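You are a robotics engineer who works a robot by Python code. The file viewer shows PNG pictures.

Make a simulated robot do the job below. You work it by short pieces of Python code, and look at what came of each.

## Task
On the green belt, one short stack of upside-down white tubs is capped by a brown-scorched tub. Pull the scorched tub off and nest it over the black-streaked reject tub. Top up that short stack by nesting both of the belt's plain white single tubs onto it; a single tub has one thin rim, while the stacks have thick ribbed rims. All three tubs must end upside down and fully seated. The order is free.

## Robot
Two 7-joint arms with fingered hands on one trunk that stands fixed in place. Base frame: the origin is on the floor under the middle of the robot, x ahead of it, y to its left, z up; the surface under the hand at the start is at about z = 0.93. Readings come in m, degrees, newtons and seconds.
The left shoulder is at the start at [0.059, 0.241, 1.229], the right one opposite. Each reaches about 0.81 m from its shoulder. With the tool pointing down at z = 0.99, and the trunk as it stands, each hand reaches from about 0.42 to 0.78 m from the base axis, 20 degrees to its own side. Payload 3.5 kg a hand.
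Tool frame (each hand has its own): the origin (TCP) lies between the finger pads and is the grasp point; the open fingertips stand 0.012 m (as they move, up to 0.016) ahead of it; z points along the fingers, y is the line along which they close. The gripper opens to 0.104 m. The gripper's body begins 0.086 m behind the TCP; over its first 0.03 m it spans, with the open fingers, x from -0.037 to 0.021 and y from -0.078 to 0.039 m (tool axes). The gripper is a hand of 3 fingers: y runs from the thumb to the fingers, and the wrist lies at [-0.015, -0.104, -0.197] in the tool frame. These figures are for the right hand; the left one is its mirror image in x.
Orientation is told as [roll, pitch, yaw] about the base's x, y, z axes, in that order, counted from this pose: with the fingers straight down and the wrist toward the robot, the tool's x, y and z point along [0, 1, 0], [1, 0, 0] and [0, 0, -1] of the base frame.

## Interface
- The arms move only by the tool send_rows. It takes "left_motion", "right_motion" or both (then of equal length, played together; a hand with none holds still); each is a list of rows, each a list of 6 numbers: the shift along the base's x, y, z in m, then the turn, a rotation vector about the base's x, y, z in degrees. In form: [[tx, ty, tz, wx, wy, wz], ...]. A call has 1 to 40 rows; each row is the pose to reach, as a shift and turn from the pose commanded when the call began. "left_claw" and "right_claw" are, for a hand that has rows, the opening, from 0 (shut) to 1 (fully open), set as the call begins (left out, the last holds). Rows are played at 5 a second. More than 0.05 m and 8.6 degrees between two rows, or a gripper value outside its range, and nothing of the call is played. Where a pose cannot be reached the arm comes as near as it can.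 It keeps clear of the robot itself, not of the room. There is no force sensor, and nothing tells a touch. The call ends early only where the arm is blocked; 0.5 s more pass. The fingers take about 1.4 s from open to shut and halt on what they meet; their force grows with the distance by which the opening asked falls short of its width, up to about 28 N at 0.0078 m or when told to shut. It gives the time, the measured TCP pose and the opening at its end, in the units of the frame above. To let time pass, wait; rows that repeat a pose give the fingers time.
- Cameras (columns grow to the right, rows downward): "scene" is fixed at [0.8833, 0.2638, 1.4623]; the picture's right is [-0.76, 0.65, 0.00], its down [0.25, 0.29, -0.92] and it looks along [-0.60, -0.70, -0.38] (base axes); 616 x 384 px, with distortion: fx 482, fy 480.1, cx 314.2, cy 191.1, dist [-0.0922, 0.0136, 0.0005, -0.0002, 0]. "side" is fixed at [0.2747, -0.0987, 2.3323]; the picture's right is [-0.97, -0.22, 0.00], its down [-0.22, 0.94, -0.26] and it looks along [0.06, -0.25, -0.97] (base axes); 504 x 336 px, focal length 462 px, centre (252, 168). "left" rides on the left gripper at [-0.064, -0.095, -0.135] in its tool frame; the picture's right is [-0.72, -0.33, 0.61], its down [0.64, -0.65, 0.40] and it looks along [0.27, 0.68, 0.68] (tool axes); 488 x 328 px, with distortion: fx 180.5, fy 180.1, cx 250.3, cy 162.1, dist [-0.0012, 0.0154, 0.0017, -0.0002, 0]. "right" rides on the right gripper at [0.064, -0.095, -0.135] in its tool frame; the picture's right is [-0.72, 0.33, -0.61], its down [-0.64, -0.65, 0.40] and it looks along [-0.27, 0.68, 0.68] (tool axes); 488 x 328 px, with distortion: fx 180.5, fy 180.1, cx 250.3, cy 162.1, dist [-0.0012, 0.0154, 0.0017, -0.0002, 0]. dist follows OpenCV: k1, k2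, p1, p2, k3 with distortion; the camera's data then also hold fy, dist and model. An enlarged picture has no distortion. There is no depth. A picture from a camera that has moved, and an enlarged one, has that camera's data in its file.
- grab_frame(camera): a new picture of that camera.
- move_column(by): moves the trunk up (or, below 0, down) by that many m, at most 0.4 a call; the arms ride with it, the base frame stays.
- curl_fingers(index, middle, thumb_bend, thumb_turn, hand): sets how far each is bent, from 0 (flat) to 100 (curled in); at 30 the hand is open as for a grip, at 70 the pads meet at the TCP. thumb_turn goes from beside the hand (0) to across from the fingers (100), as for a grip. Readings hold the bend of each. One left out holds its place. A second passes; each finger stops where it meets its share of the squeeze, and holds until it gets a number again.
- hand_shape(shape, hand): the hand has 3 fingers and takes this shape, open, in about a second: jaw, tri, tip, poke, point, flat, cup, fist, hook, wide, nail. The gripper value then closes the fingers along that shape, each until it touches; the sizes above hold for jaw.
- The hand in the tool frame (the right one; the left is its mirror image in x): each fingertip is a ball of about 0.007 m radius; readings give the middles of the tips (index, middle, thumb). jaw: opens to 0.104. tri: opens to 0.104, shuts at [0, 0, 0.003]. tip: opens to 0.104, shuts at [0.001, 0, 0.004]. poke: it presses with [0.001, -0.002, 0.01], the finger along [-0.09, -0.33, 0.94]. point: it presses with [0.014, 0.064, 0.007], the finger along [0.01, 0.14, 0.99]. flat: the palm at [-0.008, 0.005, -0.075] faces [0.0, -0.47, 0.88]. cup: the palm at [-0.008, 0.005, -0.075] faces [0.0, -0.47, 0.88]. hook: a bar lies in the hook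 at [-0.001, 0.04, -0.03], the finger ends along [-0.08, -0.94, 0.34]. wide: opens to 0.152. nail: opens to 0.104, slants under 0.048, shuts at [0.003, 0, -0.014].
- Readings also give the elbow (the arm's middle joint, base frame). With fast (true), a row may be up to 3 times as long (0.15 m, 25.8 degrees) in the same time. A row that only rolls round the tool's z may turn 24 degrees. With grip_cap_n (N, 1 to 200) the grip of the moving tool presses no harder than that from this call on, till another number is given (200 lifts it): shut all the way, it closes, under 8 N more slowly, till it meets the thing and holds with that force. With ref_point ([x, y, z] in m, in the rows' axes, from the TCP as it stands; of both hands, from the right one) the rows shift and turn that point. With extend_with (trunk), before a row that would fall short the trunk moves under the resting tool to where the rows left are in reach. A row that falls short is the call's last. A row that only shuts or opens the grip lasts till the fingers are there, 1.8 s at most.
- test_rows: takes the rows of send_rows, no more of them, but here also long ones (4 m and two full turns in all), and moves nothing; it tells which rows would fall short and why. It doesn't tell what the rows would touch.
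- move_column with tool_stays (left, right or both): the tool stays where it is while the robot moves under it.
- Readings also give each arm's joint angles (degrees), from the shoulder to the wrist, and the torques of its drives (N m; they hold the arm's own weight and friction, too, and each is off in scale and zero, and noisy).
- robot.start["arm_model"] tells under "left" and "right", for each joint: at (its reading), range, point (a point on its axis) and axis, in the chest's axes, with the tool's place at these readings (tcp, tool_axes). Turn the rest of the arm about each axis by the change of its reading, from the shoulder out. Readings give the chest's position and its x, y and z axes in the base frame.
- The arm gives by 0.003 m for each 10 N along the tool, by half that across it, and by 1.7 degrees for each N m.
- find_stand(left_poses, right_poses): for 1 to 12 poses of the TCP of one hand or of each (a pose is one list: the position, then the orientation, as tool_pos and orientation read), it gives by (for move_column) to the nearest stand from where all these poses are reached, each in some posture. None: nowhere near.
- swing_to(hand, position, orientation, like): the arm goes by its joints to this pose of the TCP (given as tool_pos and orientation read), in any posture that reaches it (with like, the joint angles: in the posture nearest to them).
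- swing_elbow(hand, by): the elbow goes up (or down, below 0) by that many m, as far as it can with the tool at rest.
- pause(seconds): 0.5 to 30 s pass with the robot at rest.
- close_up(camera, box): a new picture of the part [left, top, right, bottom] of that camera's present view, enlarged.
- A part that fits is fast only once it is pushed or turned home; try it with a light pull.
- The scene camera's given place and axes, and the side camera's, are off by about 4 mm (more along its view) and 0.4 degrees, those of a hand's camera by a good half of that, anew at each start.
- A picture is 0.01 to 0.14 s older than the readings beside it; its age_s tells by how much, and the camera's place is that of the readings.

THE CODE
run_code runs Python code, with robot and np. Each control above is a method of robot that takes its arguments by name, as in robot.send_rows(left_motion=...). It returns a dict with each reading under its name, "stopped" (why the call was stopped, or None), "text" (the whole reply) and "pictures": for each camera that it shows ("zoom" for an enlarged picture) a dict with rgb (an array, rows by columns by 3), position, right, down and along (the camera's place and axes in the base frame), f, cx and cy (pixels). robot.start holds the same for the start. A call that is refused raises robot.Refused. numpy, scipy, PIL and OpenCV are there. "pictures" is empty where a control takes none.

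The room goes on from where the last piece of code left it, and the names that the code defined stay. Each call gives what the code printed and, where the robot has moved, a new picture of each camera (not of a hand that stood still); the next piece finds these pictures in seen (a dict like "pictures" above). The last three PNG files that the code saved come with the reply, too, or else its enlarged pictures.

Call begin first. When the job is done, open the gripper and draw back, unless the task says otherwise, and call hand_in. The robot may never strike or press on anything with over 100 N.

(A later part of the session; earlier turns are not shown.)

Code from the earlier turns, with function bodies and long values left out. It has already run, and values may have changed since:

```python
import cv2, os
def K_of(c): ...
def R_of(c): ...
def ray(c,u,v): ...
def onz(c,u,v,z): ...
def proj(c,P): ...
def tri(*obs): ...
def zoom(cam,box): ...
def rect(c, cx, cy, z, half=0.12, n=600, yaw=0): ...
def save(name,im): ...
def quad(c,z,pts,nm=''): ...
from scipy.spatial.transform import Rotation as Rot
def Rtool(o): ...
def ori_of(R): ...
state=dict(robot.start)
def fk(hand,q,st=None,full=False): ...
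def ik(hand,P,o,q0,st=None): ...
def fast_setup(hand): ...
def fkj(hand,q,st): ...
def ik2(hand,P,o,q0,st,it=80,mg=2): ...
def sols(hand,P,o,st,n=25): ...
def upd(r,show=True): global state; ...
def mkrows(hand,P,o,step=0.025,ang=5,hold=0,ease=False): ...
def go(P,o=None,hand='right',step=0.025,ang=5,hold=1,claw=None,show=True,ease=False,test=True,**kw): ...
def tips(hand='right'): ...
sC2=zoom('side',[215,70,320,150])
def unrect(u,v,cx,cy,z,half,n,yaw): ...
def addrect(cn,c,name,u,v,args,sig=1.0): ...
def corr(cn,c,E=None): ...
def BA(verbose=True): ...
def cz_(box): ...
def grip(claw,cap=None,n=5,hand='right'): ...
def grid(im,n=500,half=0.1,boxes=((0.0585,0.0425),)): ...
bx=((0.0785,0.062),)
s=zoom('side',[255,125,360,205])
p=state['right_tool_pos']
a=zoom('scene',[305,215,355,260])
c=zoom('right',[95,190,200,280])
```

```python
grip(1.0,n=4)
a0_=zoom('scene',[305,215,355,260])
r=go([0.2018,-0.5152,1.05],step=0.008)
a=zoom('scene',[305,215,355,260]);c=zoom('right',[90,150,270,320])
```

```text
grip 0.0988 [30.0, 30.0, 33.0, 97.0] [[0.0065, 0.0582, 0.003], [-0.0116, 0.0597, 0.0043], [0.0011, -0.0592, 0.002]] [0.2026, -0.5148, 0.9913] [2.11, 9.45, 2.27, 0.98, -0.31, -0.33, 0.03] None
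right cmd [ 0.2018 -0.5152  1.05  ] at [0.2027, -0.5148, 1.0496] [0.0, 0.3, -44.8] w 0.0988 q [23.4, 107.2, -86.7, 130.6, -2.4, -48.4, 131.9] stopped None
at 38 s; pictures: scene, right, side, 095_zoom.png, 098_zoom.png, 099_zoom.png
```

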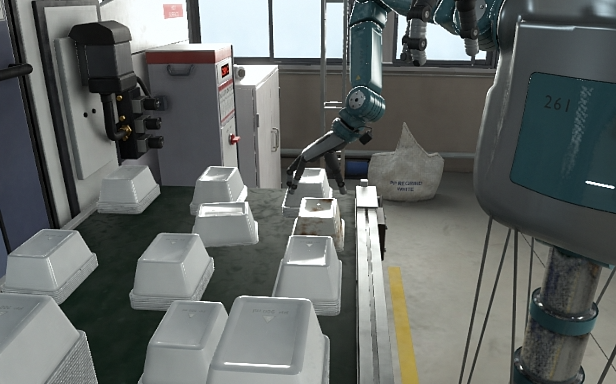

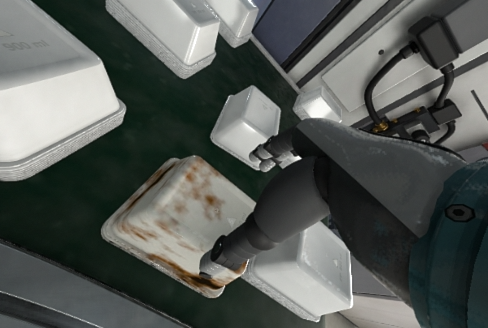

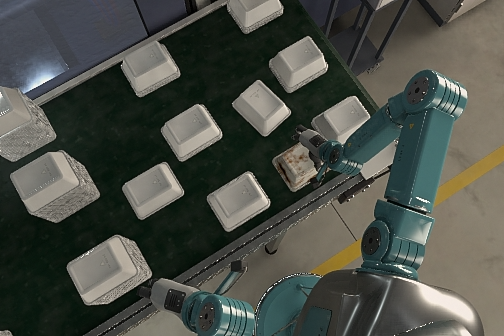

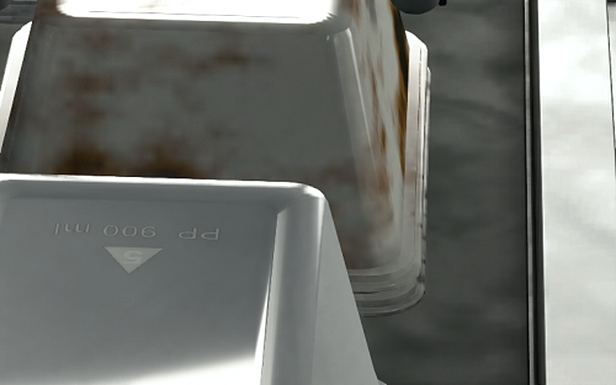

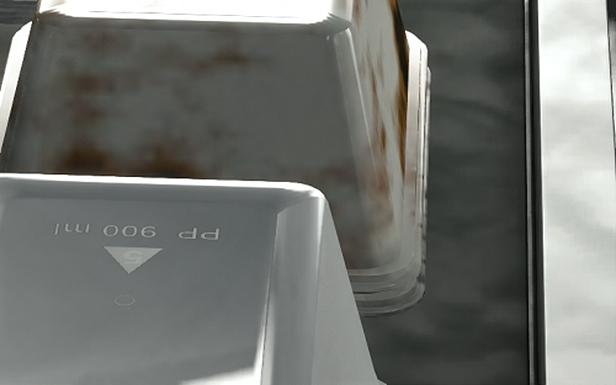

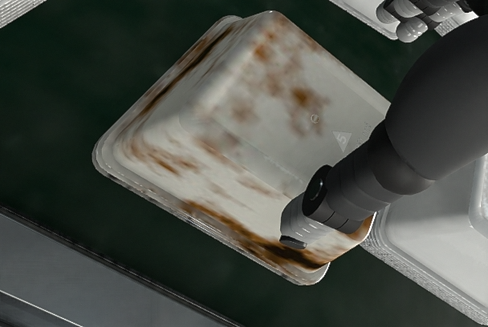

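```python
before=zoom('scene',[290,190,350,255])
grip(0.1,cap=10,n=4)
Rn=np.array([0.2030,-0.5145])
go([*Rn,1.018],step=0.008)
for z in (1.013,1.011,1.009,1.007,1.005):
    r=go([*Rn,z],step=0.003,show=False)
    print(z,r['right_tool_pos'],r['right_orientation'],r['right_joint torques'],np.array(r['right_fingertips'])[:,2])
    if r['right_tool_pos'][2]-z>0.0028: break
after=zoom('scene',[290,190,350,255])
save('a.png',np.hstack([before['rgb'],after['rgb']]))
```

```text
grip 0.0091 [66.0, 66.0, 67.0, 100.0] [[0.0058, 0.0122, 0.0048], [-0.0114, 0.0125, 0.0036], [-0.0001, -0.0133, 0.0036]] [0.2025, -0.5151, 1.0493] [1.78, 9.42, 2.6, 0.78, -0.33, -0.3, 0.03] None
right cmd [ 0.203  -0.5145  1.018 ] at [0.203, -0.5154, 1.0181] [0.0, 0.3, -44.8] w 0.009 q [22.9, 101.3, -88.8, 126.0, -5.8, -49.8, 134.4] stopped None
1.013 [0.2027, -0.5147, 1.0132] [0.0, 0.3, -44.8] [1.28, 8.37, 1.51, 0.91, -0.2, -0.18, 0.04] [0.0048 0.0036 0.0036]
1.011 [0.2029, -0.5146, 1.0134] [0.0, 0.3, -44.8] [1.02, 8.03, 1.39, 0.46, 0.05, 0.04, -0.1] [0.0048 0.0045 0.0036]
1.009 [0.2028, -0.5141, 1.0119] [0.1, 0.3, -44.8] [0.93, 7.25, 1.08, 0.66, 0.13, -0.03, -0.12] [0.0048 0.0045 0.0036]
at 45 s; pictures: scene, right, side, a.png
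```

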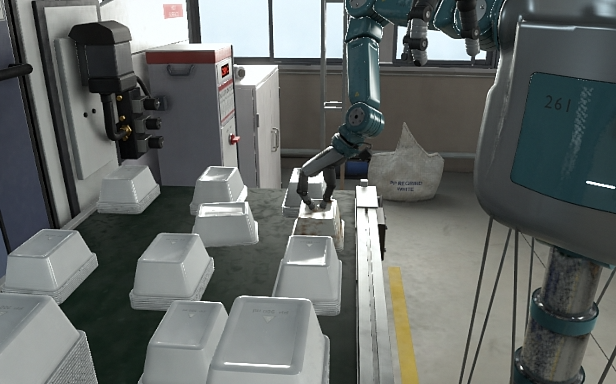

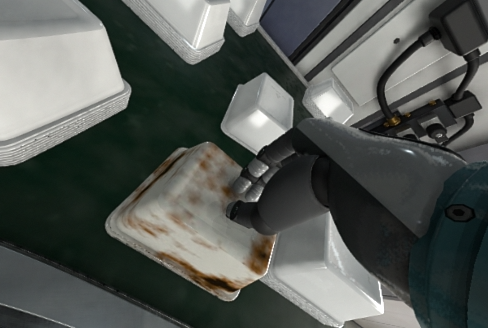

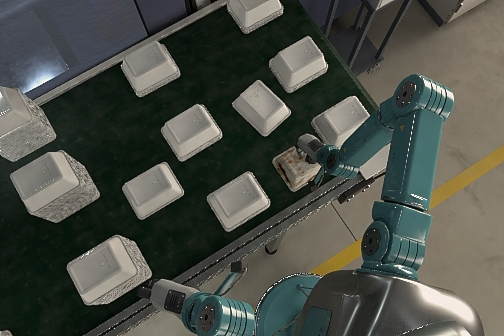

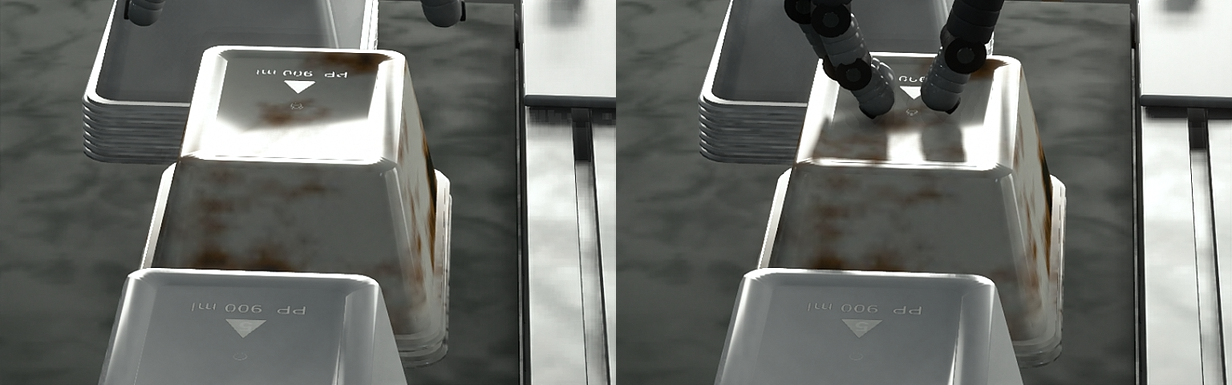

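```python
ims=[after['rgb']]
def vshift(a,b,box):
    x0,y0,x1,y1=box
    A=cv2.cvtColor(a,cv2.COLOR_RGB2GRAY).astype('f4');B=cv2.cvtColor(b,cv2.COLOR_RGB2GRAY).astype('f4')
    m=cv2.matchTemplate(B[max(0,y0-25):y1+25,x0-6:x1+6],A[y0:y1,x0:x1],cv2.TM_CCOEFF_NORMED)
    i,j=np.unravel_index(m.argmax(),m.shape);d=0
    if 0<i<m.shape[0]-1: d=0.5*(m[i-1,j]-m[i+1,j])/(m[i-1,j]-2*m[i,j]+m[i+1,j])
    return round(float(i+d-min(25,y0)),2),int(j-6),round(float(m.max()),2)
print(vshift(before['rgb'],after['rgb'],(180,170,420,265)))
for z in (1.007,1.005,1.003):
    r=go([*Rn,z],step=0.003,show=False,hold=2)
    q_=zoom('scene',[290,190,350,255]);ims.append(q_['rgb'])
    print(z,r['right_tool_pos'],r['right_orientation'],r['right_joint torques'],vshift(before['rgb'],q_['rgb'],(180,170,420,265)))
    if r['right_tool_pos'][2]-z>0.005: break
save('a.png',np.hstack([ims[0],ims[-1]]))
```

```text
(3.76, -1, 0.98)
1.007 [0.2048, -0.5132, 1.013] [0.2, 0.0, -44.7] [-0.3, 6.87, -0.19, 0.15, 0.48, 0.33, -0.2] (3.52, -1, 0.99)
at 46 s; pictures: scene, side, a.png
```

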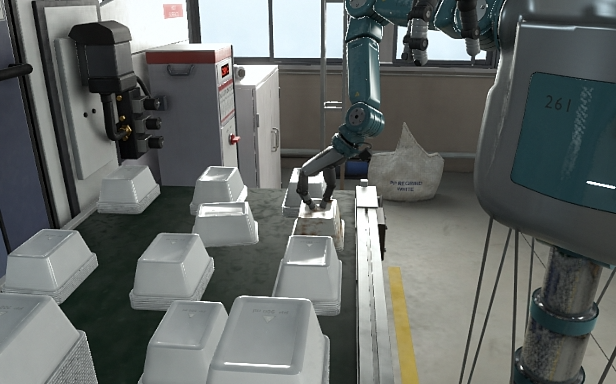

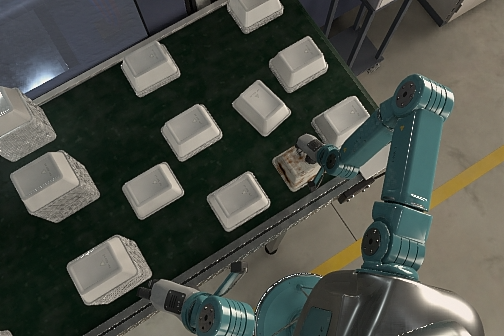

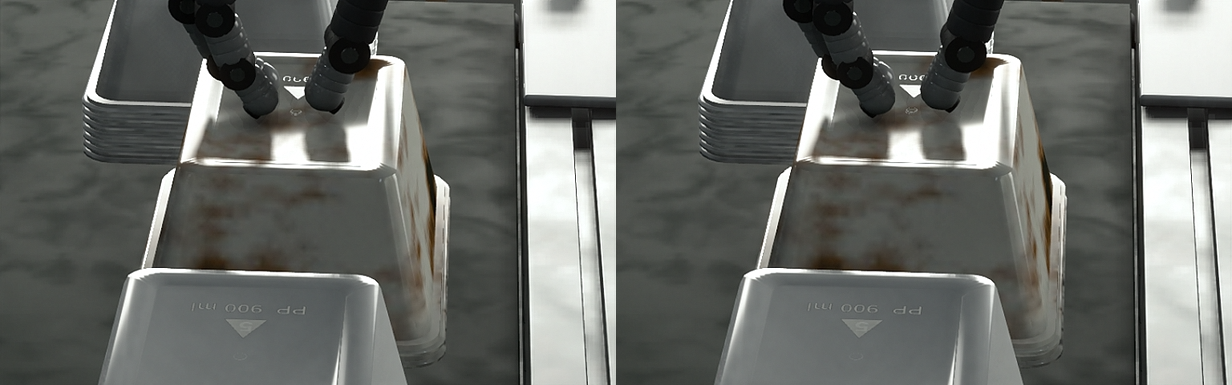

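```python
go([*Rn,1.03],step=0.006,hold=0)
go([*Rn,1.07],step=0.02,claw=1.0,hold=3)
q_=zoom('scene',[290,190,350,255]);print(vshift(before['rgb'],q_['rgb'],(180,170,420,265)))
e1=zoom('scene',[322,236,352,256]);e2=zoom('scene',[318,298,348,318]);e3=zoom('scene',[280,200,310,220])
save('a.png',np.hstack([e1['rgb'],e2['rgb'],e3['rgb']]))
c=zoom('right',[90,170,250,310]);save('b.png',cv2.resize(c['rgb'],None,fx=2,fy=2,interpolation=cv2.INTER_CUBIC))
```

```text
right cmd [ 0.203  -0.5145  1.03  ] at [0.2033, -0.5143, 1.031] [0.0, 0.2, -44.7] w 0.012 q [23.0, 103.5, -88.0, 127.7, -4.5, -49.3, 133.4] stopped None
right cmd [ 0.203  -0.5145  1.07  ] at [0.2027, -0.5145, 1.0705] [0.0, 0.2, -44.7] w 0.1019 q [23.6, 111.0, -84.9, 133.5, 0.2, -47.5, 130.1] stopped None
(3.51, -1, 0.99)
at 48 s; pictures: scene, right, side, a.png, b.png
```

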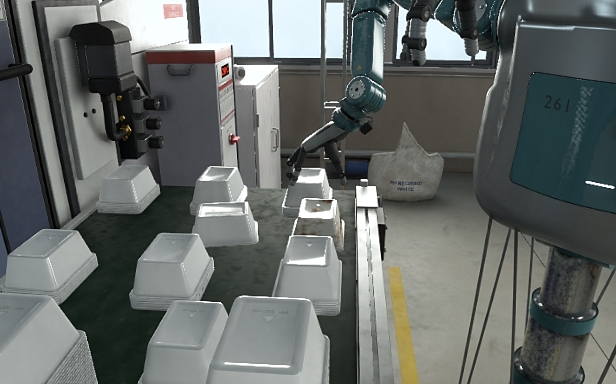

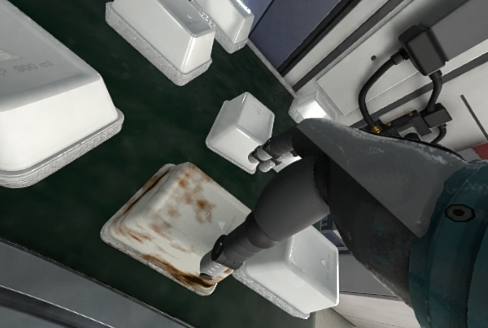

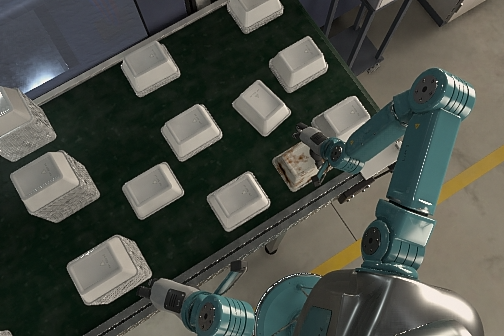

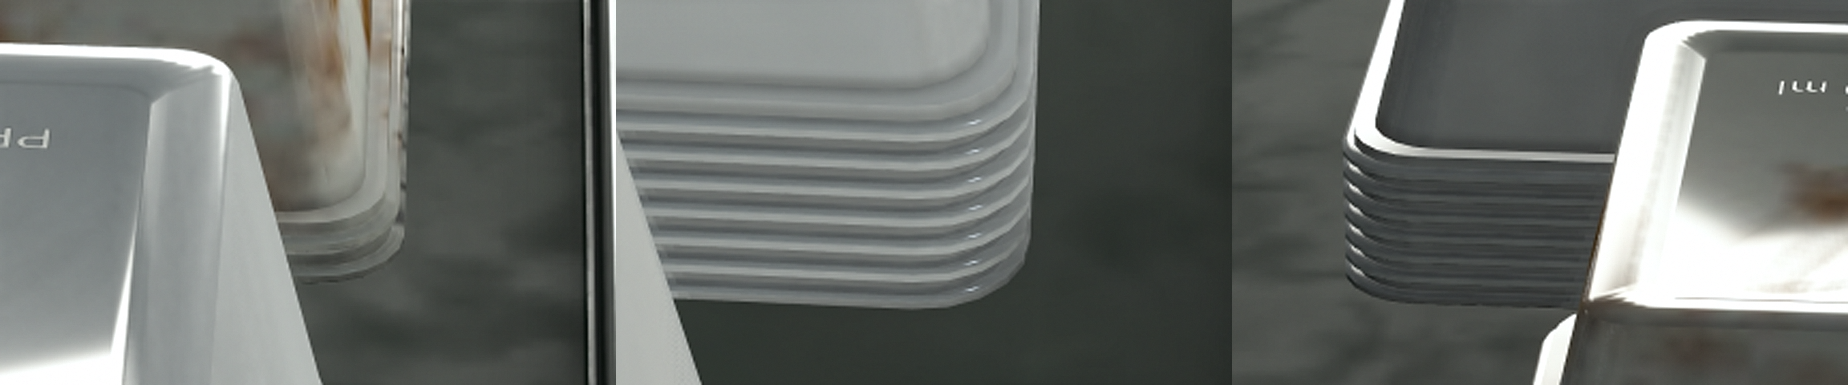

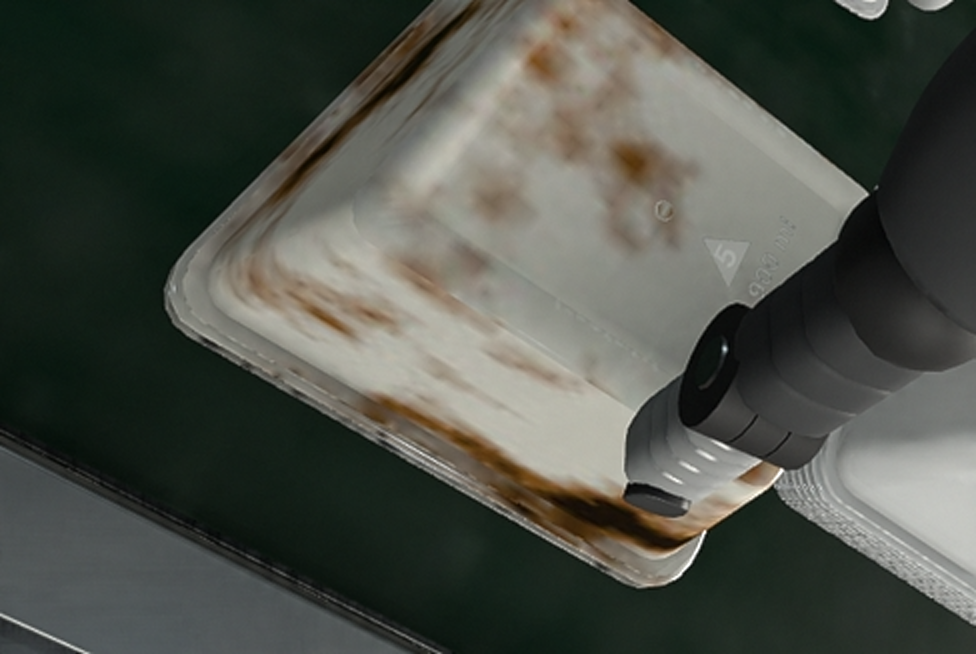

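```python
Cc=[0.3715,-0.667]
save('a.png',np.hstack([grid(rect(corr('side',sC2),*Cc,0.998,0.1,500,yaw=-32.5)),grid(rect(corr('side',sC2),*Cc,0.938,0.1,500,yaw=-32.5),boxes=bx)]))
go([0.27,-0.57,1.11],[0,0,-70],step=0.025,ang=6,hold=0)
go([0.33,-0.63,1.11],[0,0,-100],step=0.025,ang=6)
cv1=zoom('right',[90,100,330,320])
go([*Cc,1.06],[0,0,-122.5],step=0.02,ang=6)
cv2_=zoom('right',[90,120,310,320])
save('b.png',np.hstack([grid(rect(corr('right',cv1),*Cc,0.998,0.1,500,yaw=-32.5)),grid(rect(corr('right',cv2_),*Cc,0.998,0.1,500,yaw=-32.5)),grid(rect(corr('right',cv2_),*Cc,0.938,0.1,500,yaw=-32.5),boxes=bx)]))
```

```text
right cmd [ 0.27 -0.57  1.11] at [0.2695, -0.5703, 1.1103] [0.1, 0.4, -69.9] w 0.1008 q [26.7, 105.6, -64.2, 122.4, 39.0, -61.6, 118.3] stopped None
right cmd [ 0.33 -0.63  1.11] at [0.3295, -0.6307, 1.1106] [0.1, -0.2, -100.1] w 0.1008 q [33.7, 84.4, -51.6, 94.4, 48.7, -86.5, 116.1] stopped None
right cmd [ 0.3715 -0.667   1.06  ] at [0.3715, -0.6696, 1.0601] [-0.2, -0.1, -122.2] w 0.1008 q [45.4, 61.1, -50.2, 55.9, 39.9, -92.4, 114.6] stopped None
at 53 s; pictures: scene, right, side, a.png, b.png
```

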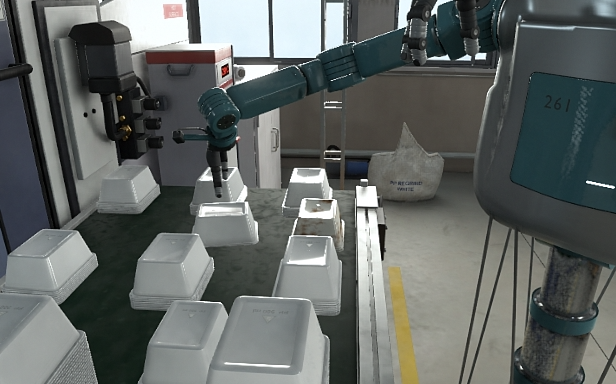

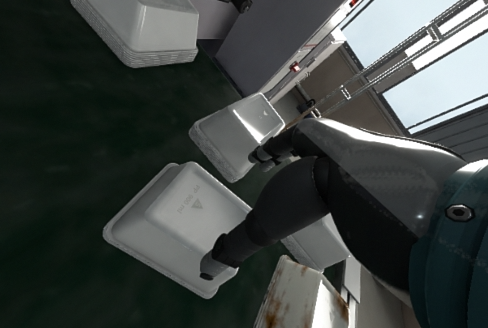

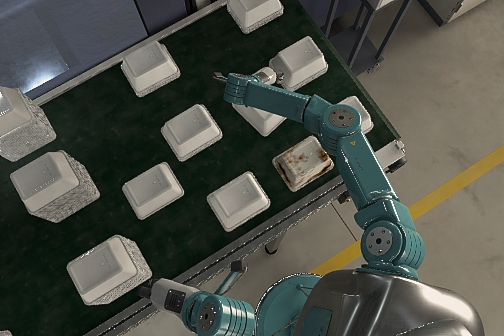

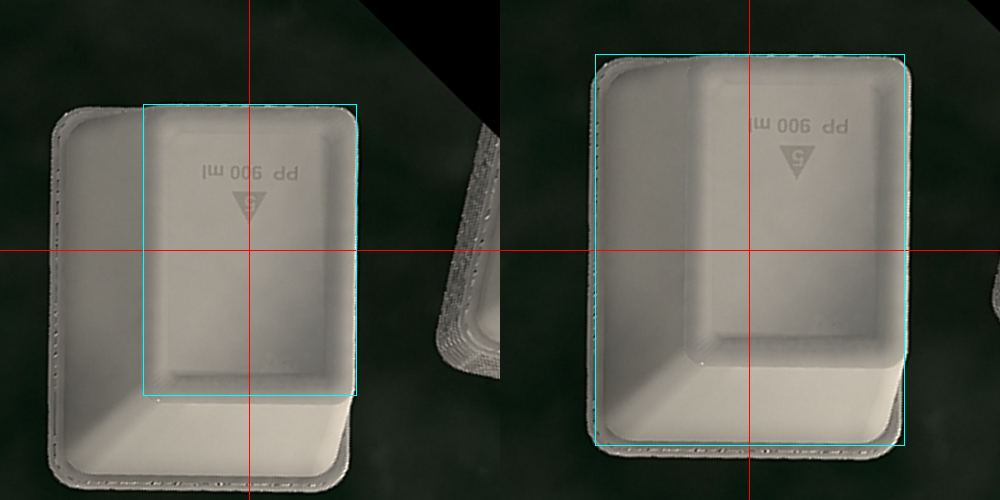

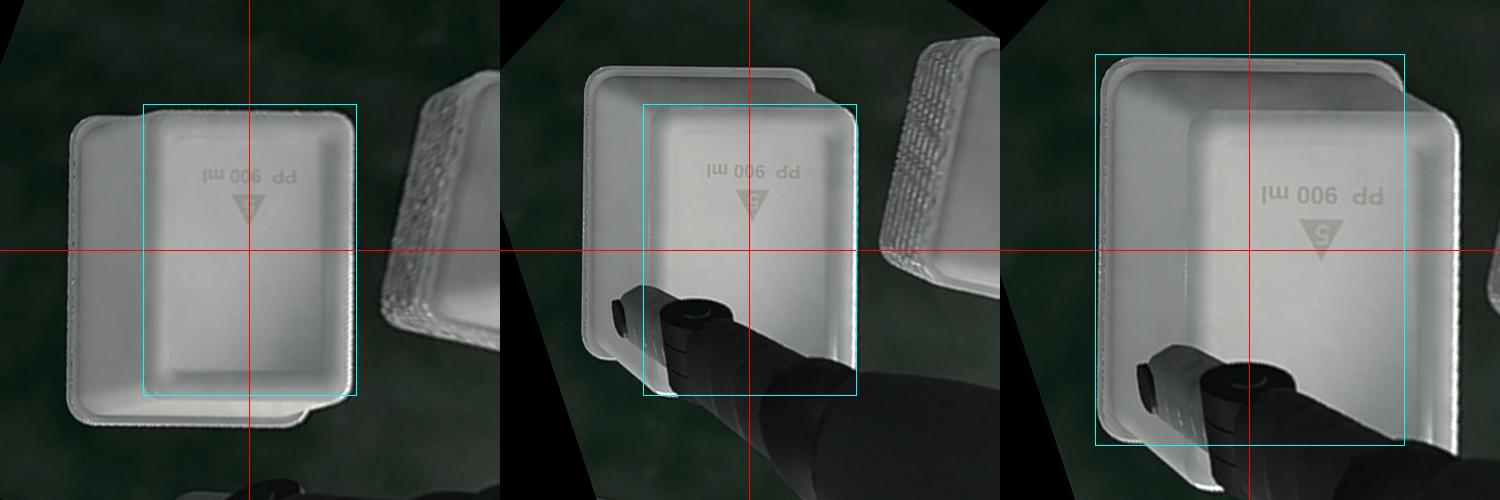

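```python
go([0.3687,-0.6645,1.02],[0,0,-123],step=0.012,claw=1.0,hold=2,grip_cap_n=10)
c=zoom('right',[90,120,310,320])
p=state['right_tool_pos']
save('b.png',np.hstack([grid(rect(corr('right',c),p[0],p[1],0.998,0.1,500,yaw=state['right_orientation'][2]+90)),grid(rect(corr('right',c),p[0],p[1],0.938,0.1,500,yaw=state['right_orientation'][2]+90),boxes=bx)]))
print(state['right_fingertips'])
```

```text
right cmd [ 0.3687 -0.6645  1.02  ] at [0.3689, -0.6646, 1.0192] [-0.1, 0.1, -122.8] w 0.1008 q [43.5, 56.8, -50.5, 49.5, 38.5, -87.4, 115.5] stopped None
[[0.0062, 0.0567, 0.0036], [-0.0105, 0.0587, 0.0037], [-0.0001, -0.0596, 0.0019]]
at 54 s; pictures: scene, right, side, b.png
```

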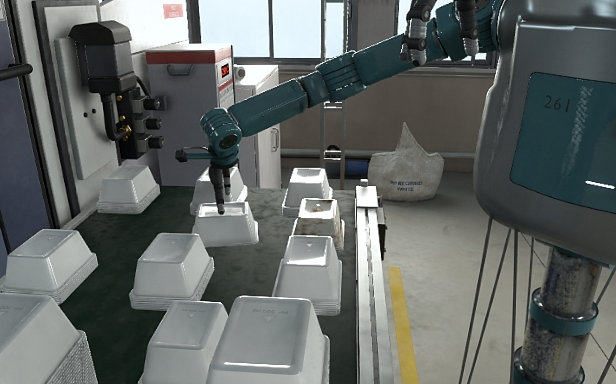

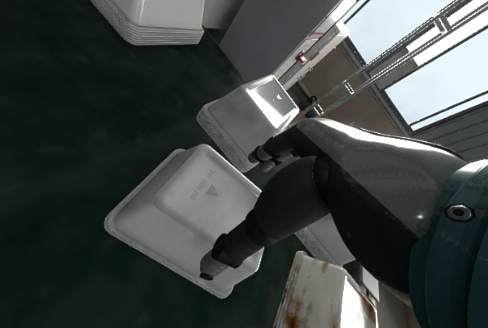

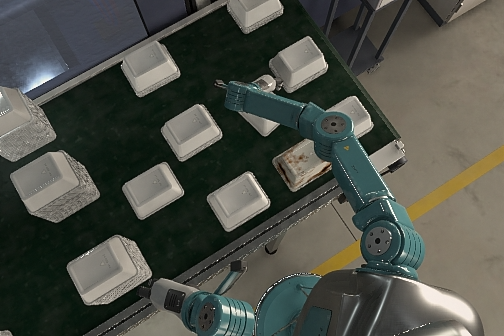

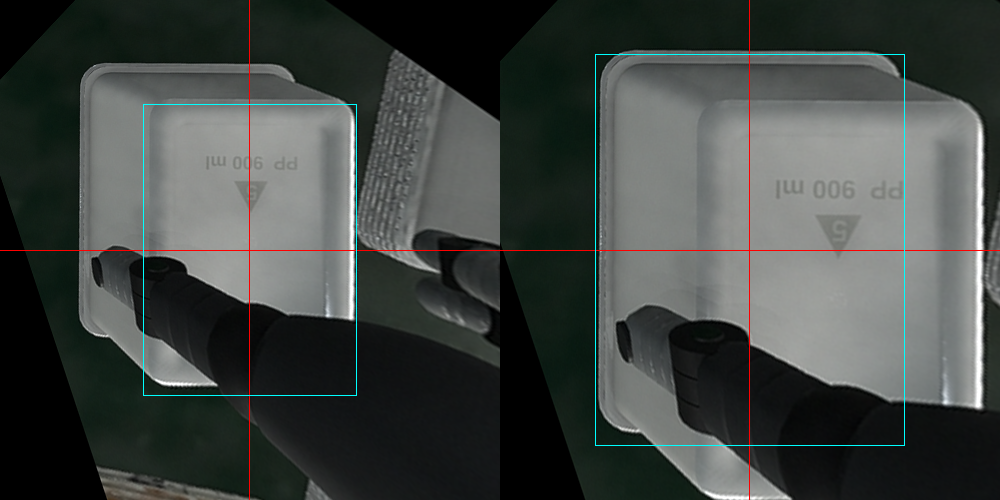

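```python
go([0.3692,-0.6655,0.989],step=0.006)
grip(0.0,10)
c1=zoom('right',[100,110,320,320])
go([0.3692,-0.6655,1.005],step=0.004)
c2=zoom('right',[100,110,320,320]);a=zoom('scene',[170,170,290,255])
```

```text
right cmd [ 0.3692 -0.6655  0.989 ] at [0.3691, -0.6659, 0.9901] [-0.1, 0.1, -122.8] w 0.1008 q [43.7, 52.1, -50.9, 40.7, 36.8, -82.0, 114.2] stopped None
grip 0.0901 [36.0, 38.0, 35.0, 98.0] [[0.0061, 0.0492, 0.0056], [-0.0112, 0.048, 0.0036], [0.0001, -0.0498, 0.0037]] [0.3688, -0.6661, 0.9904] [9.09, 7.38, 2.72, 0.7, -0.55, -0.09, 0.05] None
right cmd [ 0.3692 -0.6655  1.005 ] at [0.3697, -0.6668, 1.0051] [-0.1, 0.0, -122.8] w 0.0892 q [43.5, 54.4, -50.2, 45.0, 37.2, -84.9, 114.6] stopped None
at 59 s; pictures: scene, right, side, 143_zoom.png, 146_zoom.png, 147_zoom.png
```

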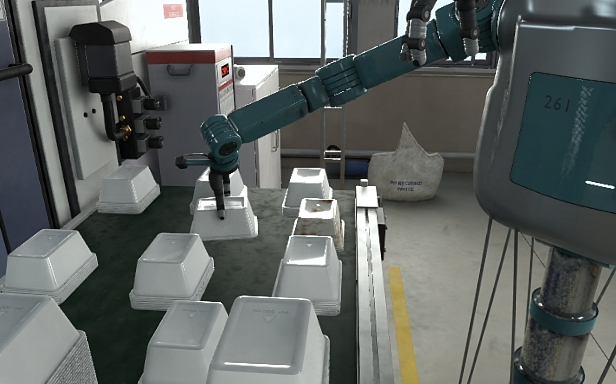

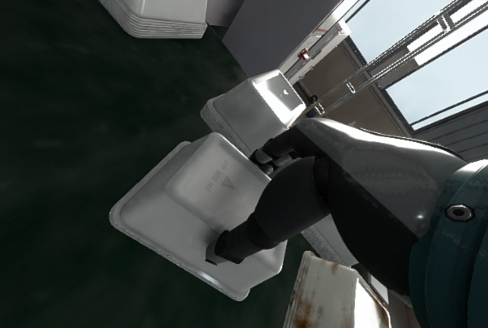

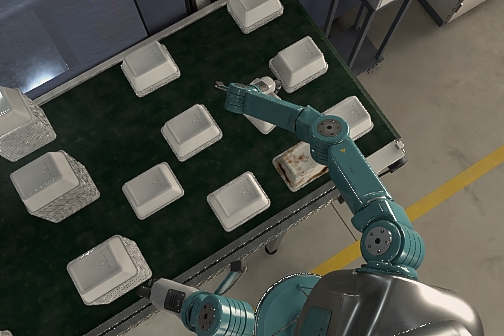

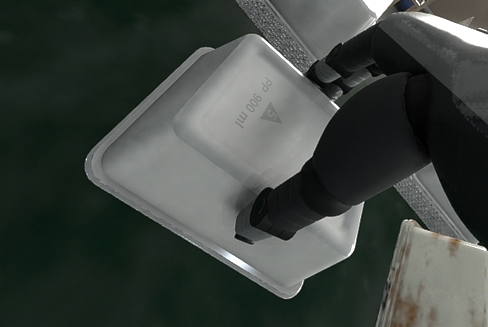

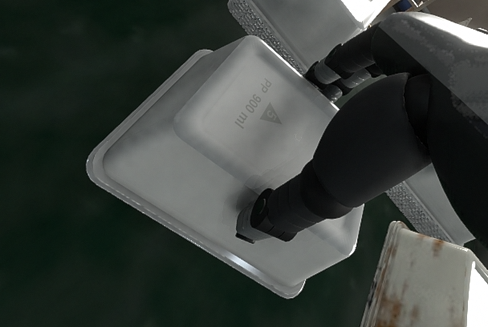

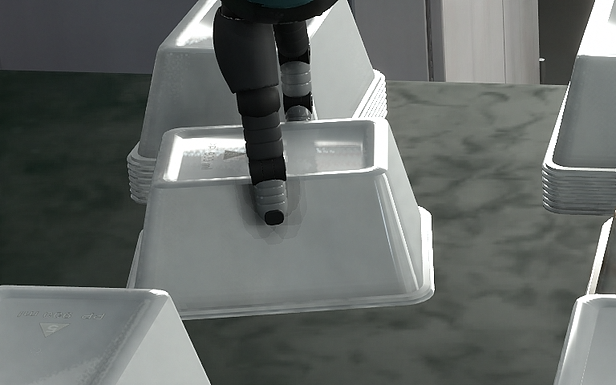

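```python
sS=zoom('side',[190,160,295,240]);cS=zoom('scene',[255,222,375,322])
Sc=[0.3709,-0.3483]
save('a.png',np.hstack([grid(rect(corr('side',sS),*Sc,1.0193,0.1,500,yaw=45.5)),grid(rect(corr('scene',cS),*Sc,1.0193,0.1,500,yaw=45.5)),grid(rect(corr('side',sS),*Sc,0.9615,0.1,500,yaw=45.5),boxes=bx)]))
go([0.3692,-0.6655,1.11],step=0.015,ease=True,hold=0)
go([0.37,-0.50,1.11],[0,0,-80],step=0.02,ang=5,hold=0)
go([0.370,-0.3485,1.10],[0,0,-44.5],step=0.02,ang=5)
c=zoom('right',[80,110,320,325]);a=zoom('scene',[235,165,395,325])
save('b.png',a['rgb'])
p=state['right_tool_pos']
save('c.png',np.hstack([grid(rect(corr('right',c),*Sc,0.9615,0.1,500,yaw=45.5),boxes=bx),grid(rect(corr('right',c),*Sc,p[2]-0.0505,0.1,500,yaw=45.5),boxes=bx),grid(rect(corr('right',c),*Sc,p[2]+0.0076,0.1,500,yaw=45.5))]))
```

```text
right cmd [ 0.3692 -0.6655  1.11  ] at [0.3691, -0.6658, 1.1091] [-0.1, 0.0, -122.8] w 0.0891 q [47.8, 65.9, -48.8, 63.8, 41.6, -99.7, 114.5] stopped None
right cmd [ 0.37 -0.5   1.11] at [0.3704, -0.5006, 1.1105] [-0.1, 0.1, -79.8] w 0.0885 q [38.1, 76.7, -54.1, 112.6, 40.1, -95.3, 115.2] stopped None
right cmd [ 0.37   -0.3485  1.1   ] at [0.37, -0.3484, 1.1003] [-0.1, -0.2, -44.7] w 0.0884 q [38.8, 67.7, -61.4, 131.0, 26.9, -95.5, 103.4] stopped None
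at 66 s; pictures: scene, right, side, a.png, b.png, c.png
```

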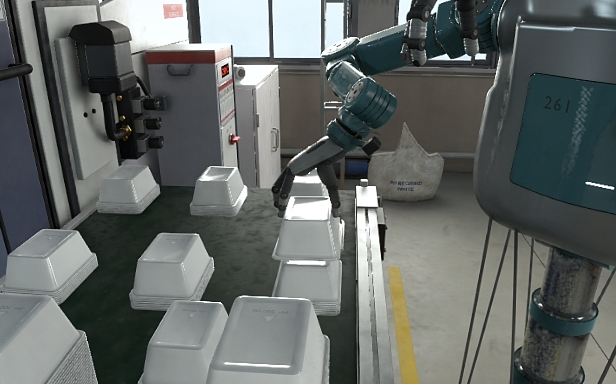

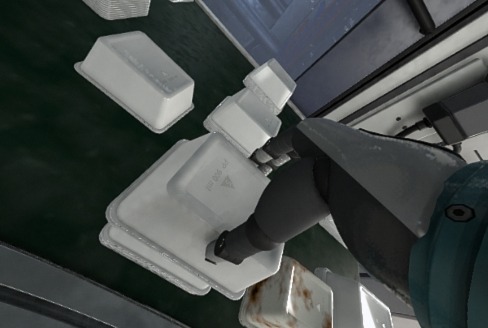

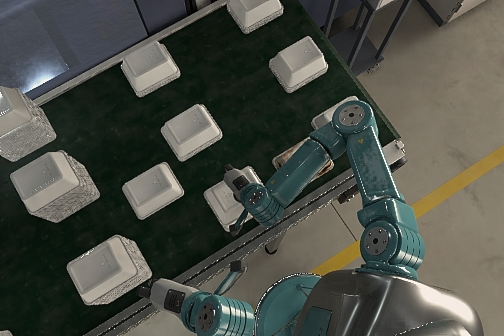

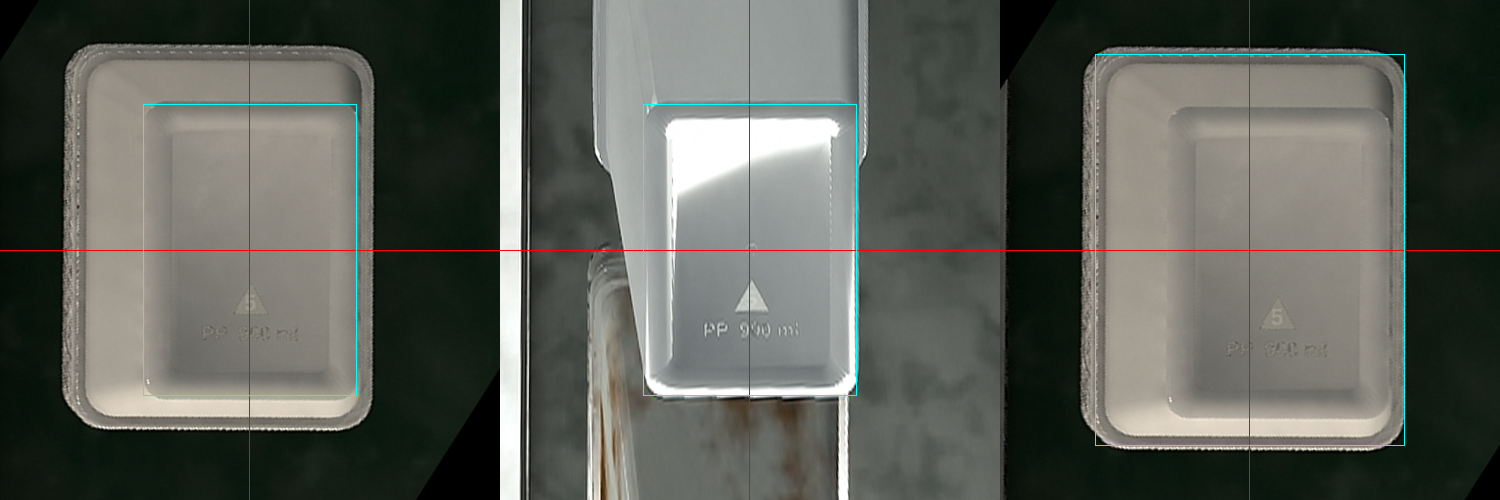

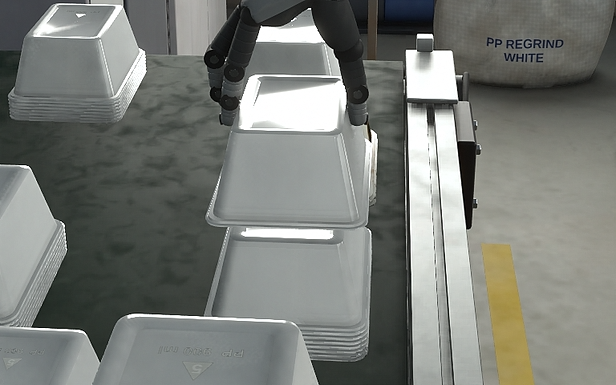

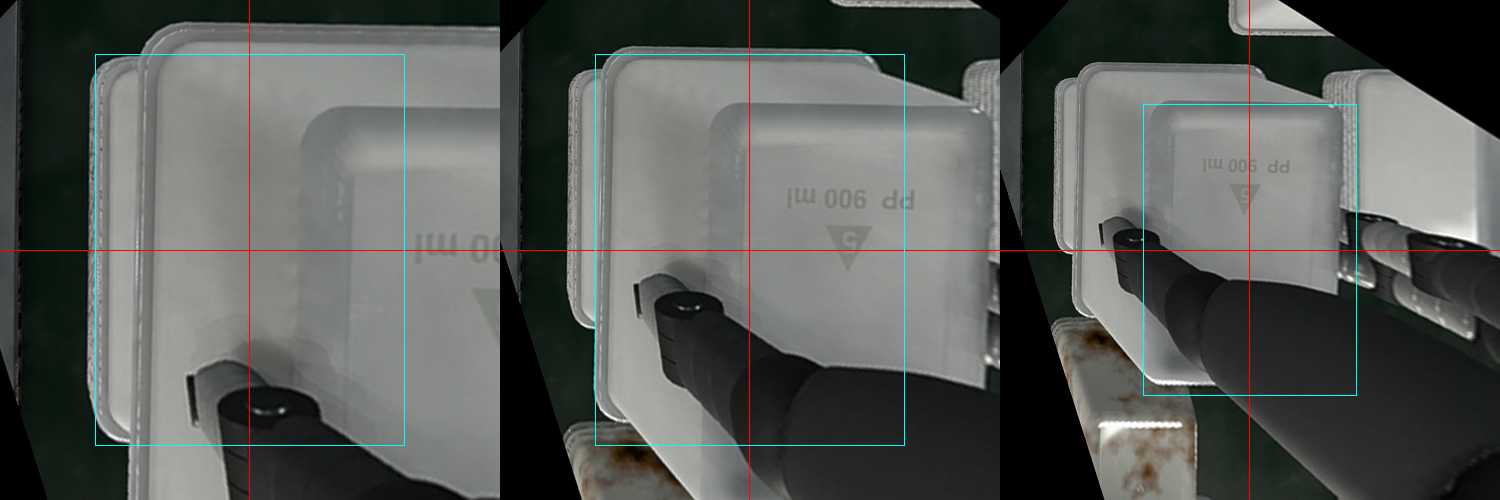

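```python
def ori(yaw,pit=0,rol=0):
    # pit: about the closing axis (+ brings the x' end down); rol: about the long axis
    a=np.radians(yaw+90);xp=np.array([np.cos(a),np.sin(a),0]);yp=np.array([-np.sin(a),np.cos(a),0])
    return ori_of(Rot.from_rotvec(pit*yp+rol*xp,degrees=True).as_matrix()@Rtool([0,0,yaw])).tolist()
go([0.3679,-0.3492,1.09],ori(-44.0,2.5),step=0.006,hold=0)
go([0.3679,-0.3492,1.05],step=0.008)
def chk(zr,dz=0.0535):
    c=zoom('right',[80,110,320,325]);a=zoom('scene',[255,205,375,325]);p=state['right_tool_pos']
    save('b.png',cv2.resize(a['rgb'],None,fx=1.6,fy=1.6,interpolation=cv2.INTER_CUBIC))
    save('c.png',np.hstack([grid(rect(corr('right',c),*Sc,zr,0.1,500,yaw=45.5),boxes=bx),grid(rect(corr('right',c),*Sc,p[2]-dz,0.1,500,yaw=45.5),boxes=bx),grid(rect(corr('right',c),*Sc,p[2]-dz+0.058,0.1,500,yaw=45.5))]))
chk(0.9615)
```

```text
right cmd [ 0.3679 -0.3492  1.09  ] at [0.3664, -0.3485, 1.09] [-2.6, 0.1, -44.1] w 0.0884 q [38.6, 66.2, -62.5, 129.3, 26.1, -96.4, 101.7] stopped None
right cmd [ 0.3679 -0.3492  1.05  ] at [0.3675, -0.3488, 1.0497] [-2.5, 0.1, -44.1] w 0.0882 q [34.8, 63.8, -64.8, 124.5, 20.7, -92.1, 103.3] stopped None
at 68 s; pictures: scene, right, side, b.png, c.png
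```

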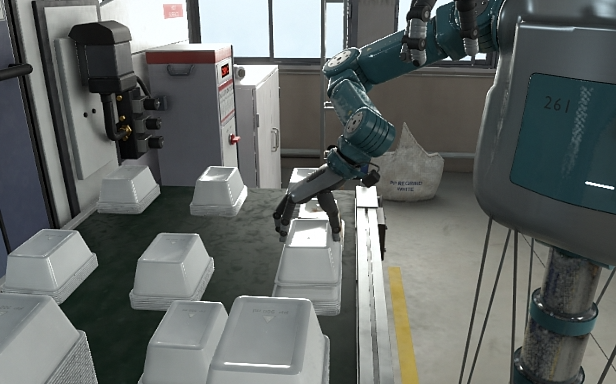

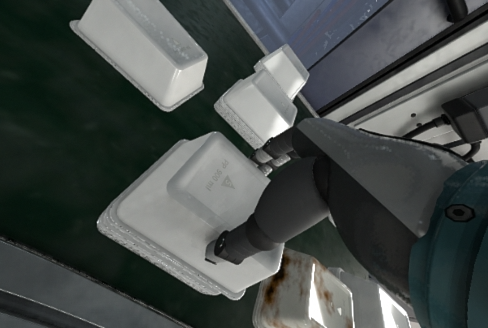

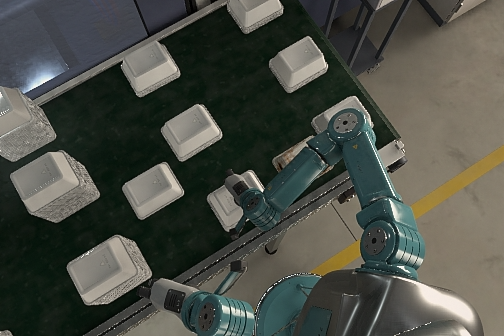

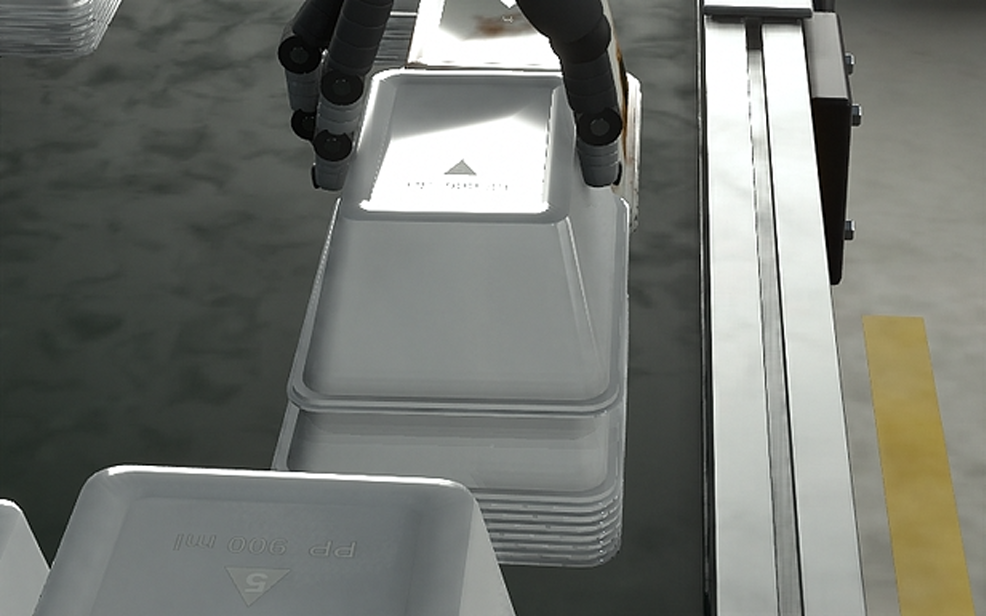

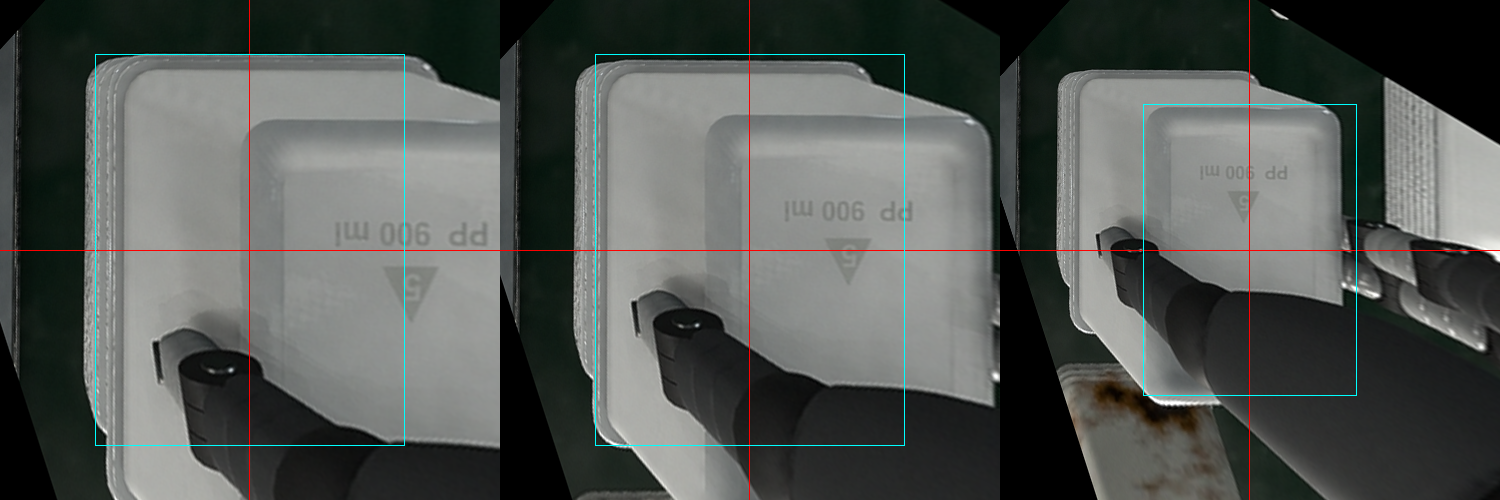

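```python
go([0.3688,-0.3487,1.028],step=0.005,hold=0)
r=go([0.3688,-0.3487,1.0165],step=0.0025);print(r['right_joint torques'])
chk(0.9615)
```

```text
right cmd [ 0.3688 -0.3487  1.028 ] at [0.368, -0.3485, 1.028] [-2.7, -0.1, -43.9] w 0.0871 q [32.9, 62.1, -65.9, 121.3, 17.8, -89.6, 104.0] stopped None
right cmd [ 0.3688 -0.3487  1.0165] at [0.3694, -0.3499, 1.0183] [-2.5, 0.0, -44.1] w 0.0874 q [32.1, 61.2, -66.3, 119.6, 16.6, -88.6, 104.4] stopped None
[4.93, 4.51, 3.03, 2.43, 0.26, 0.08, -0.07]
at 71 s; pictures: scene, right, side, b.png, c.png
```

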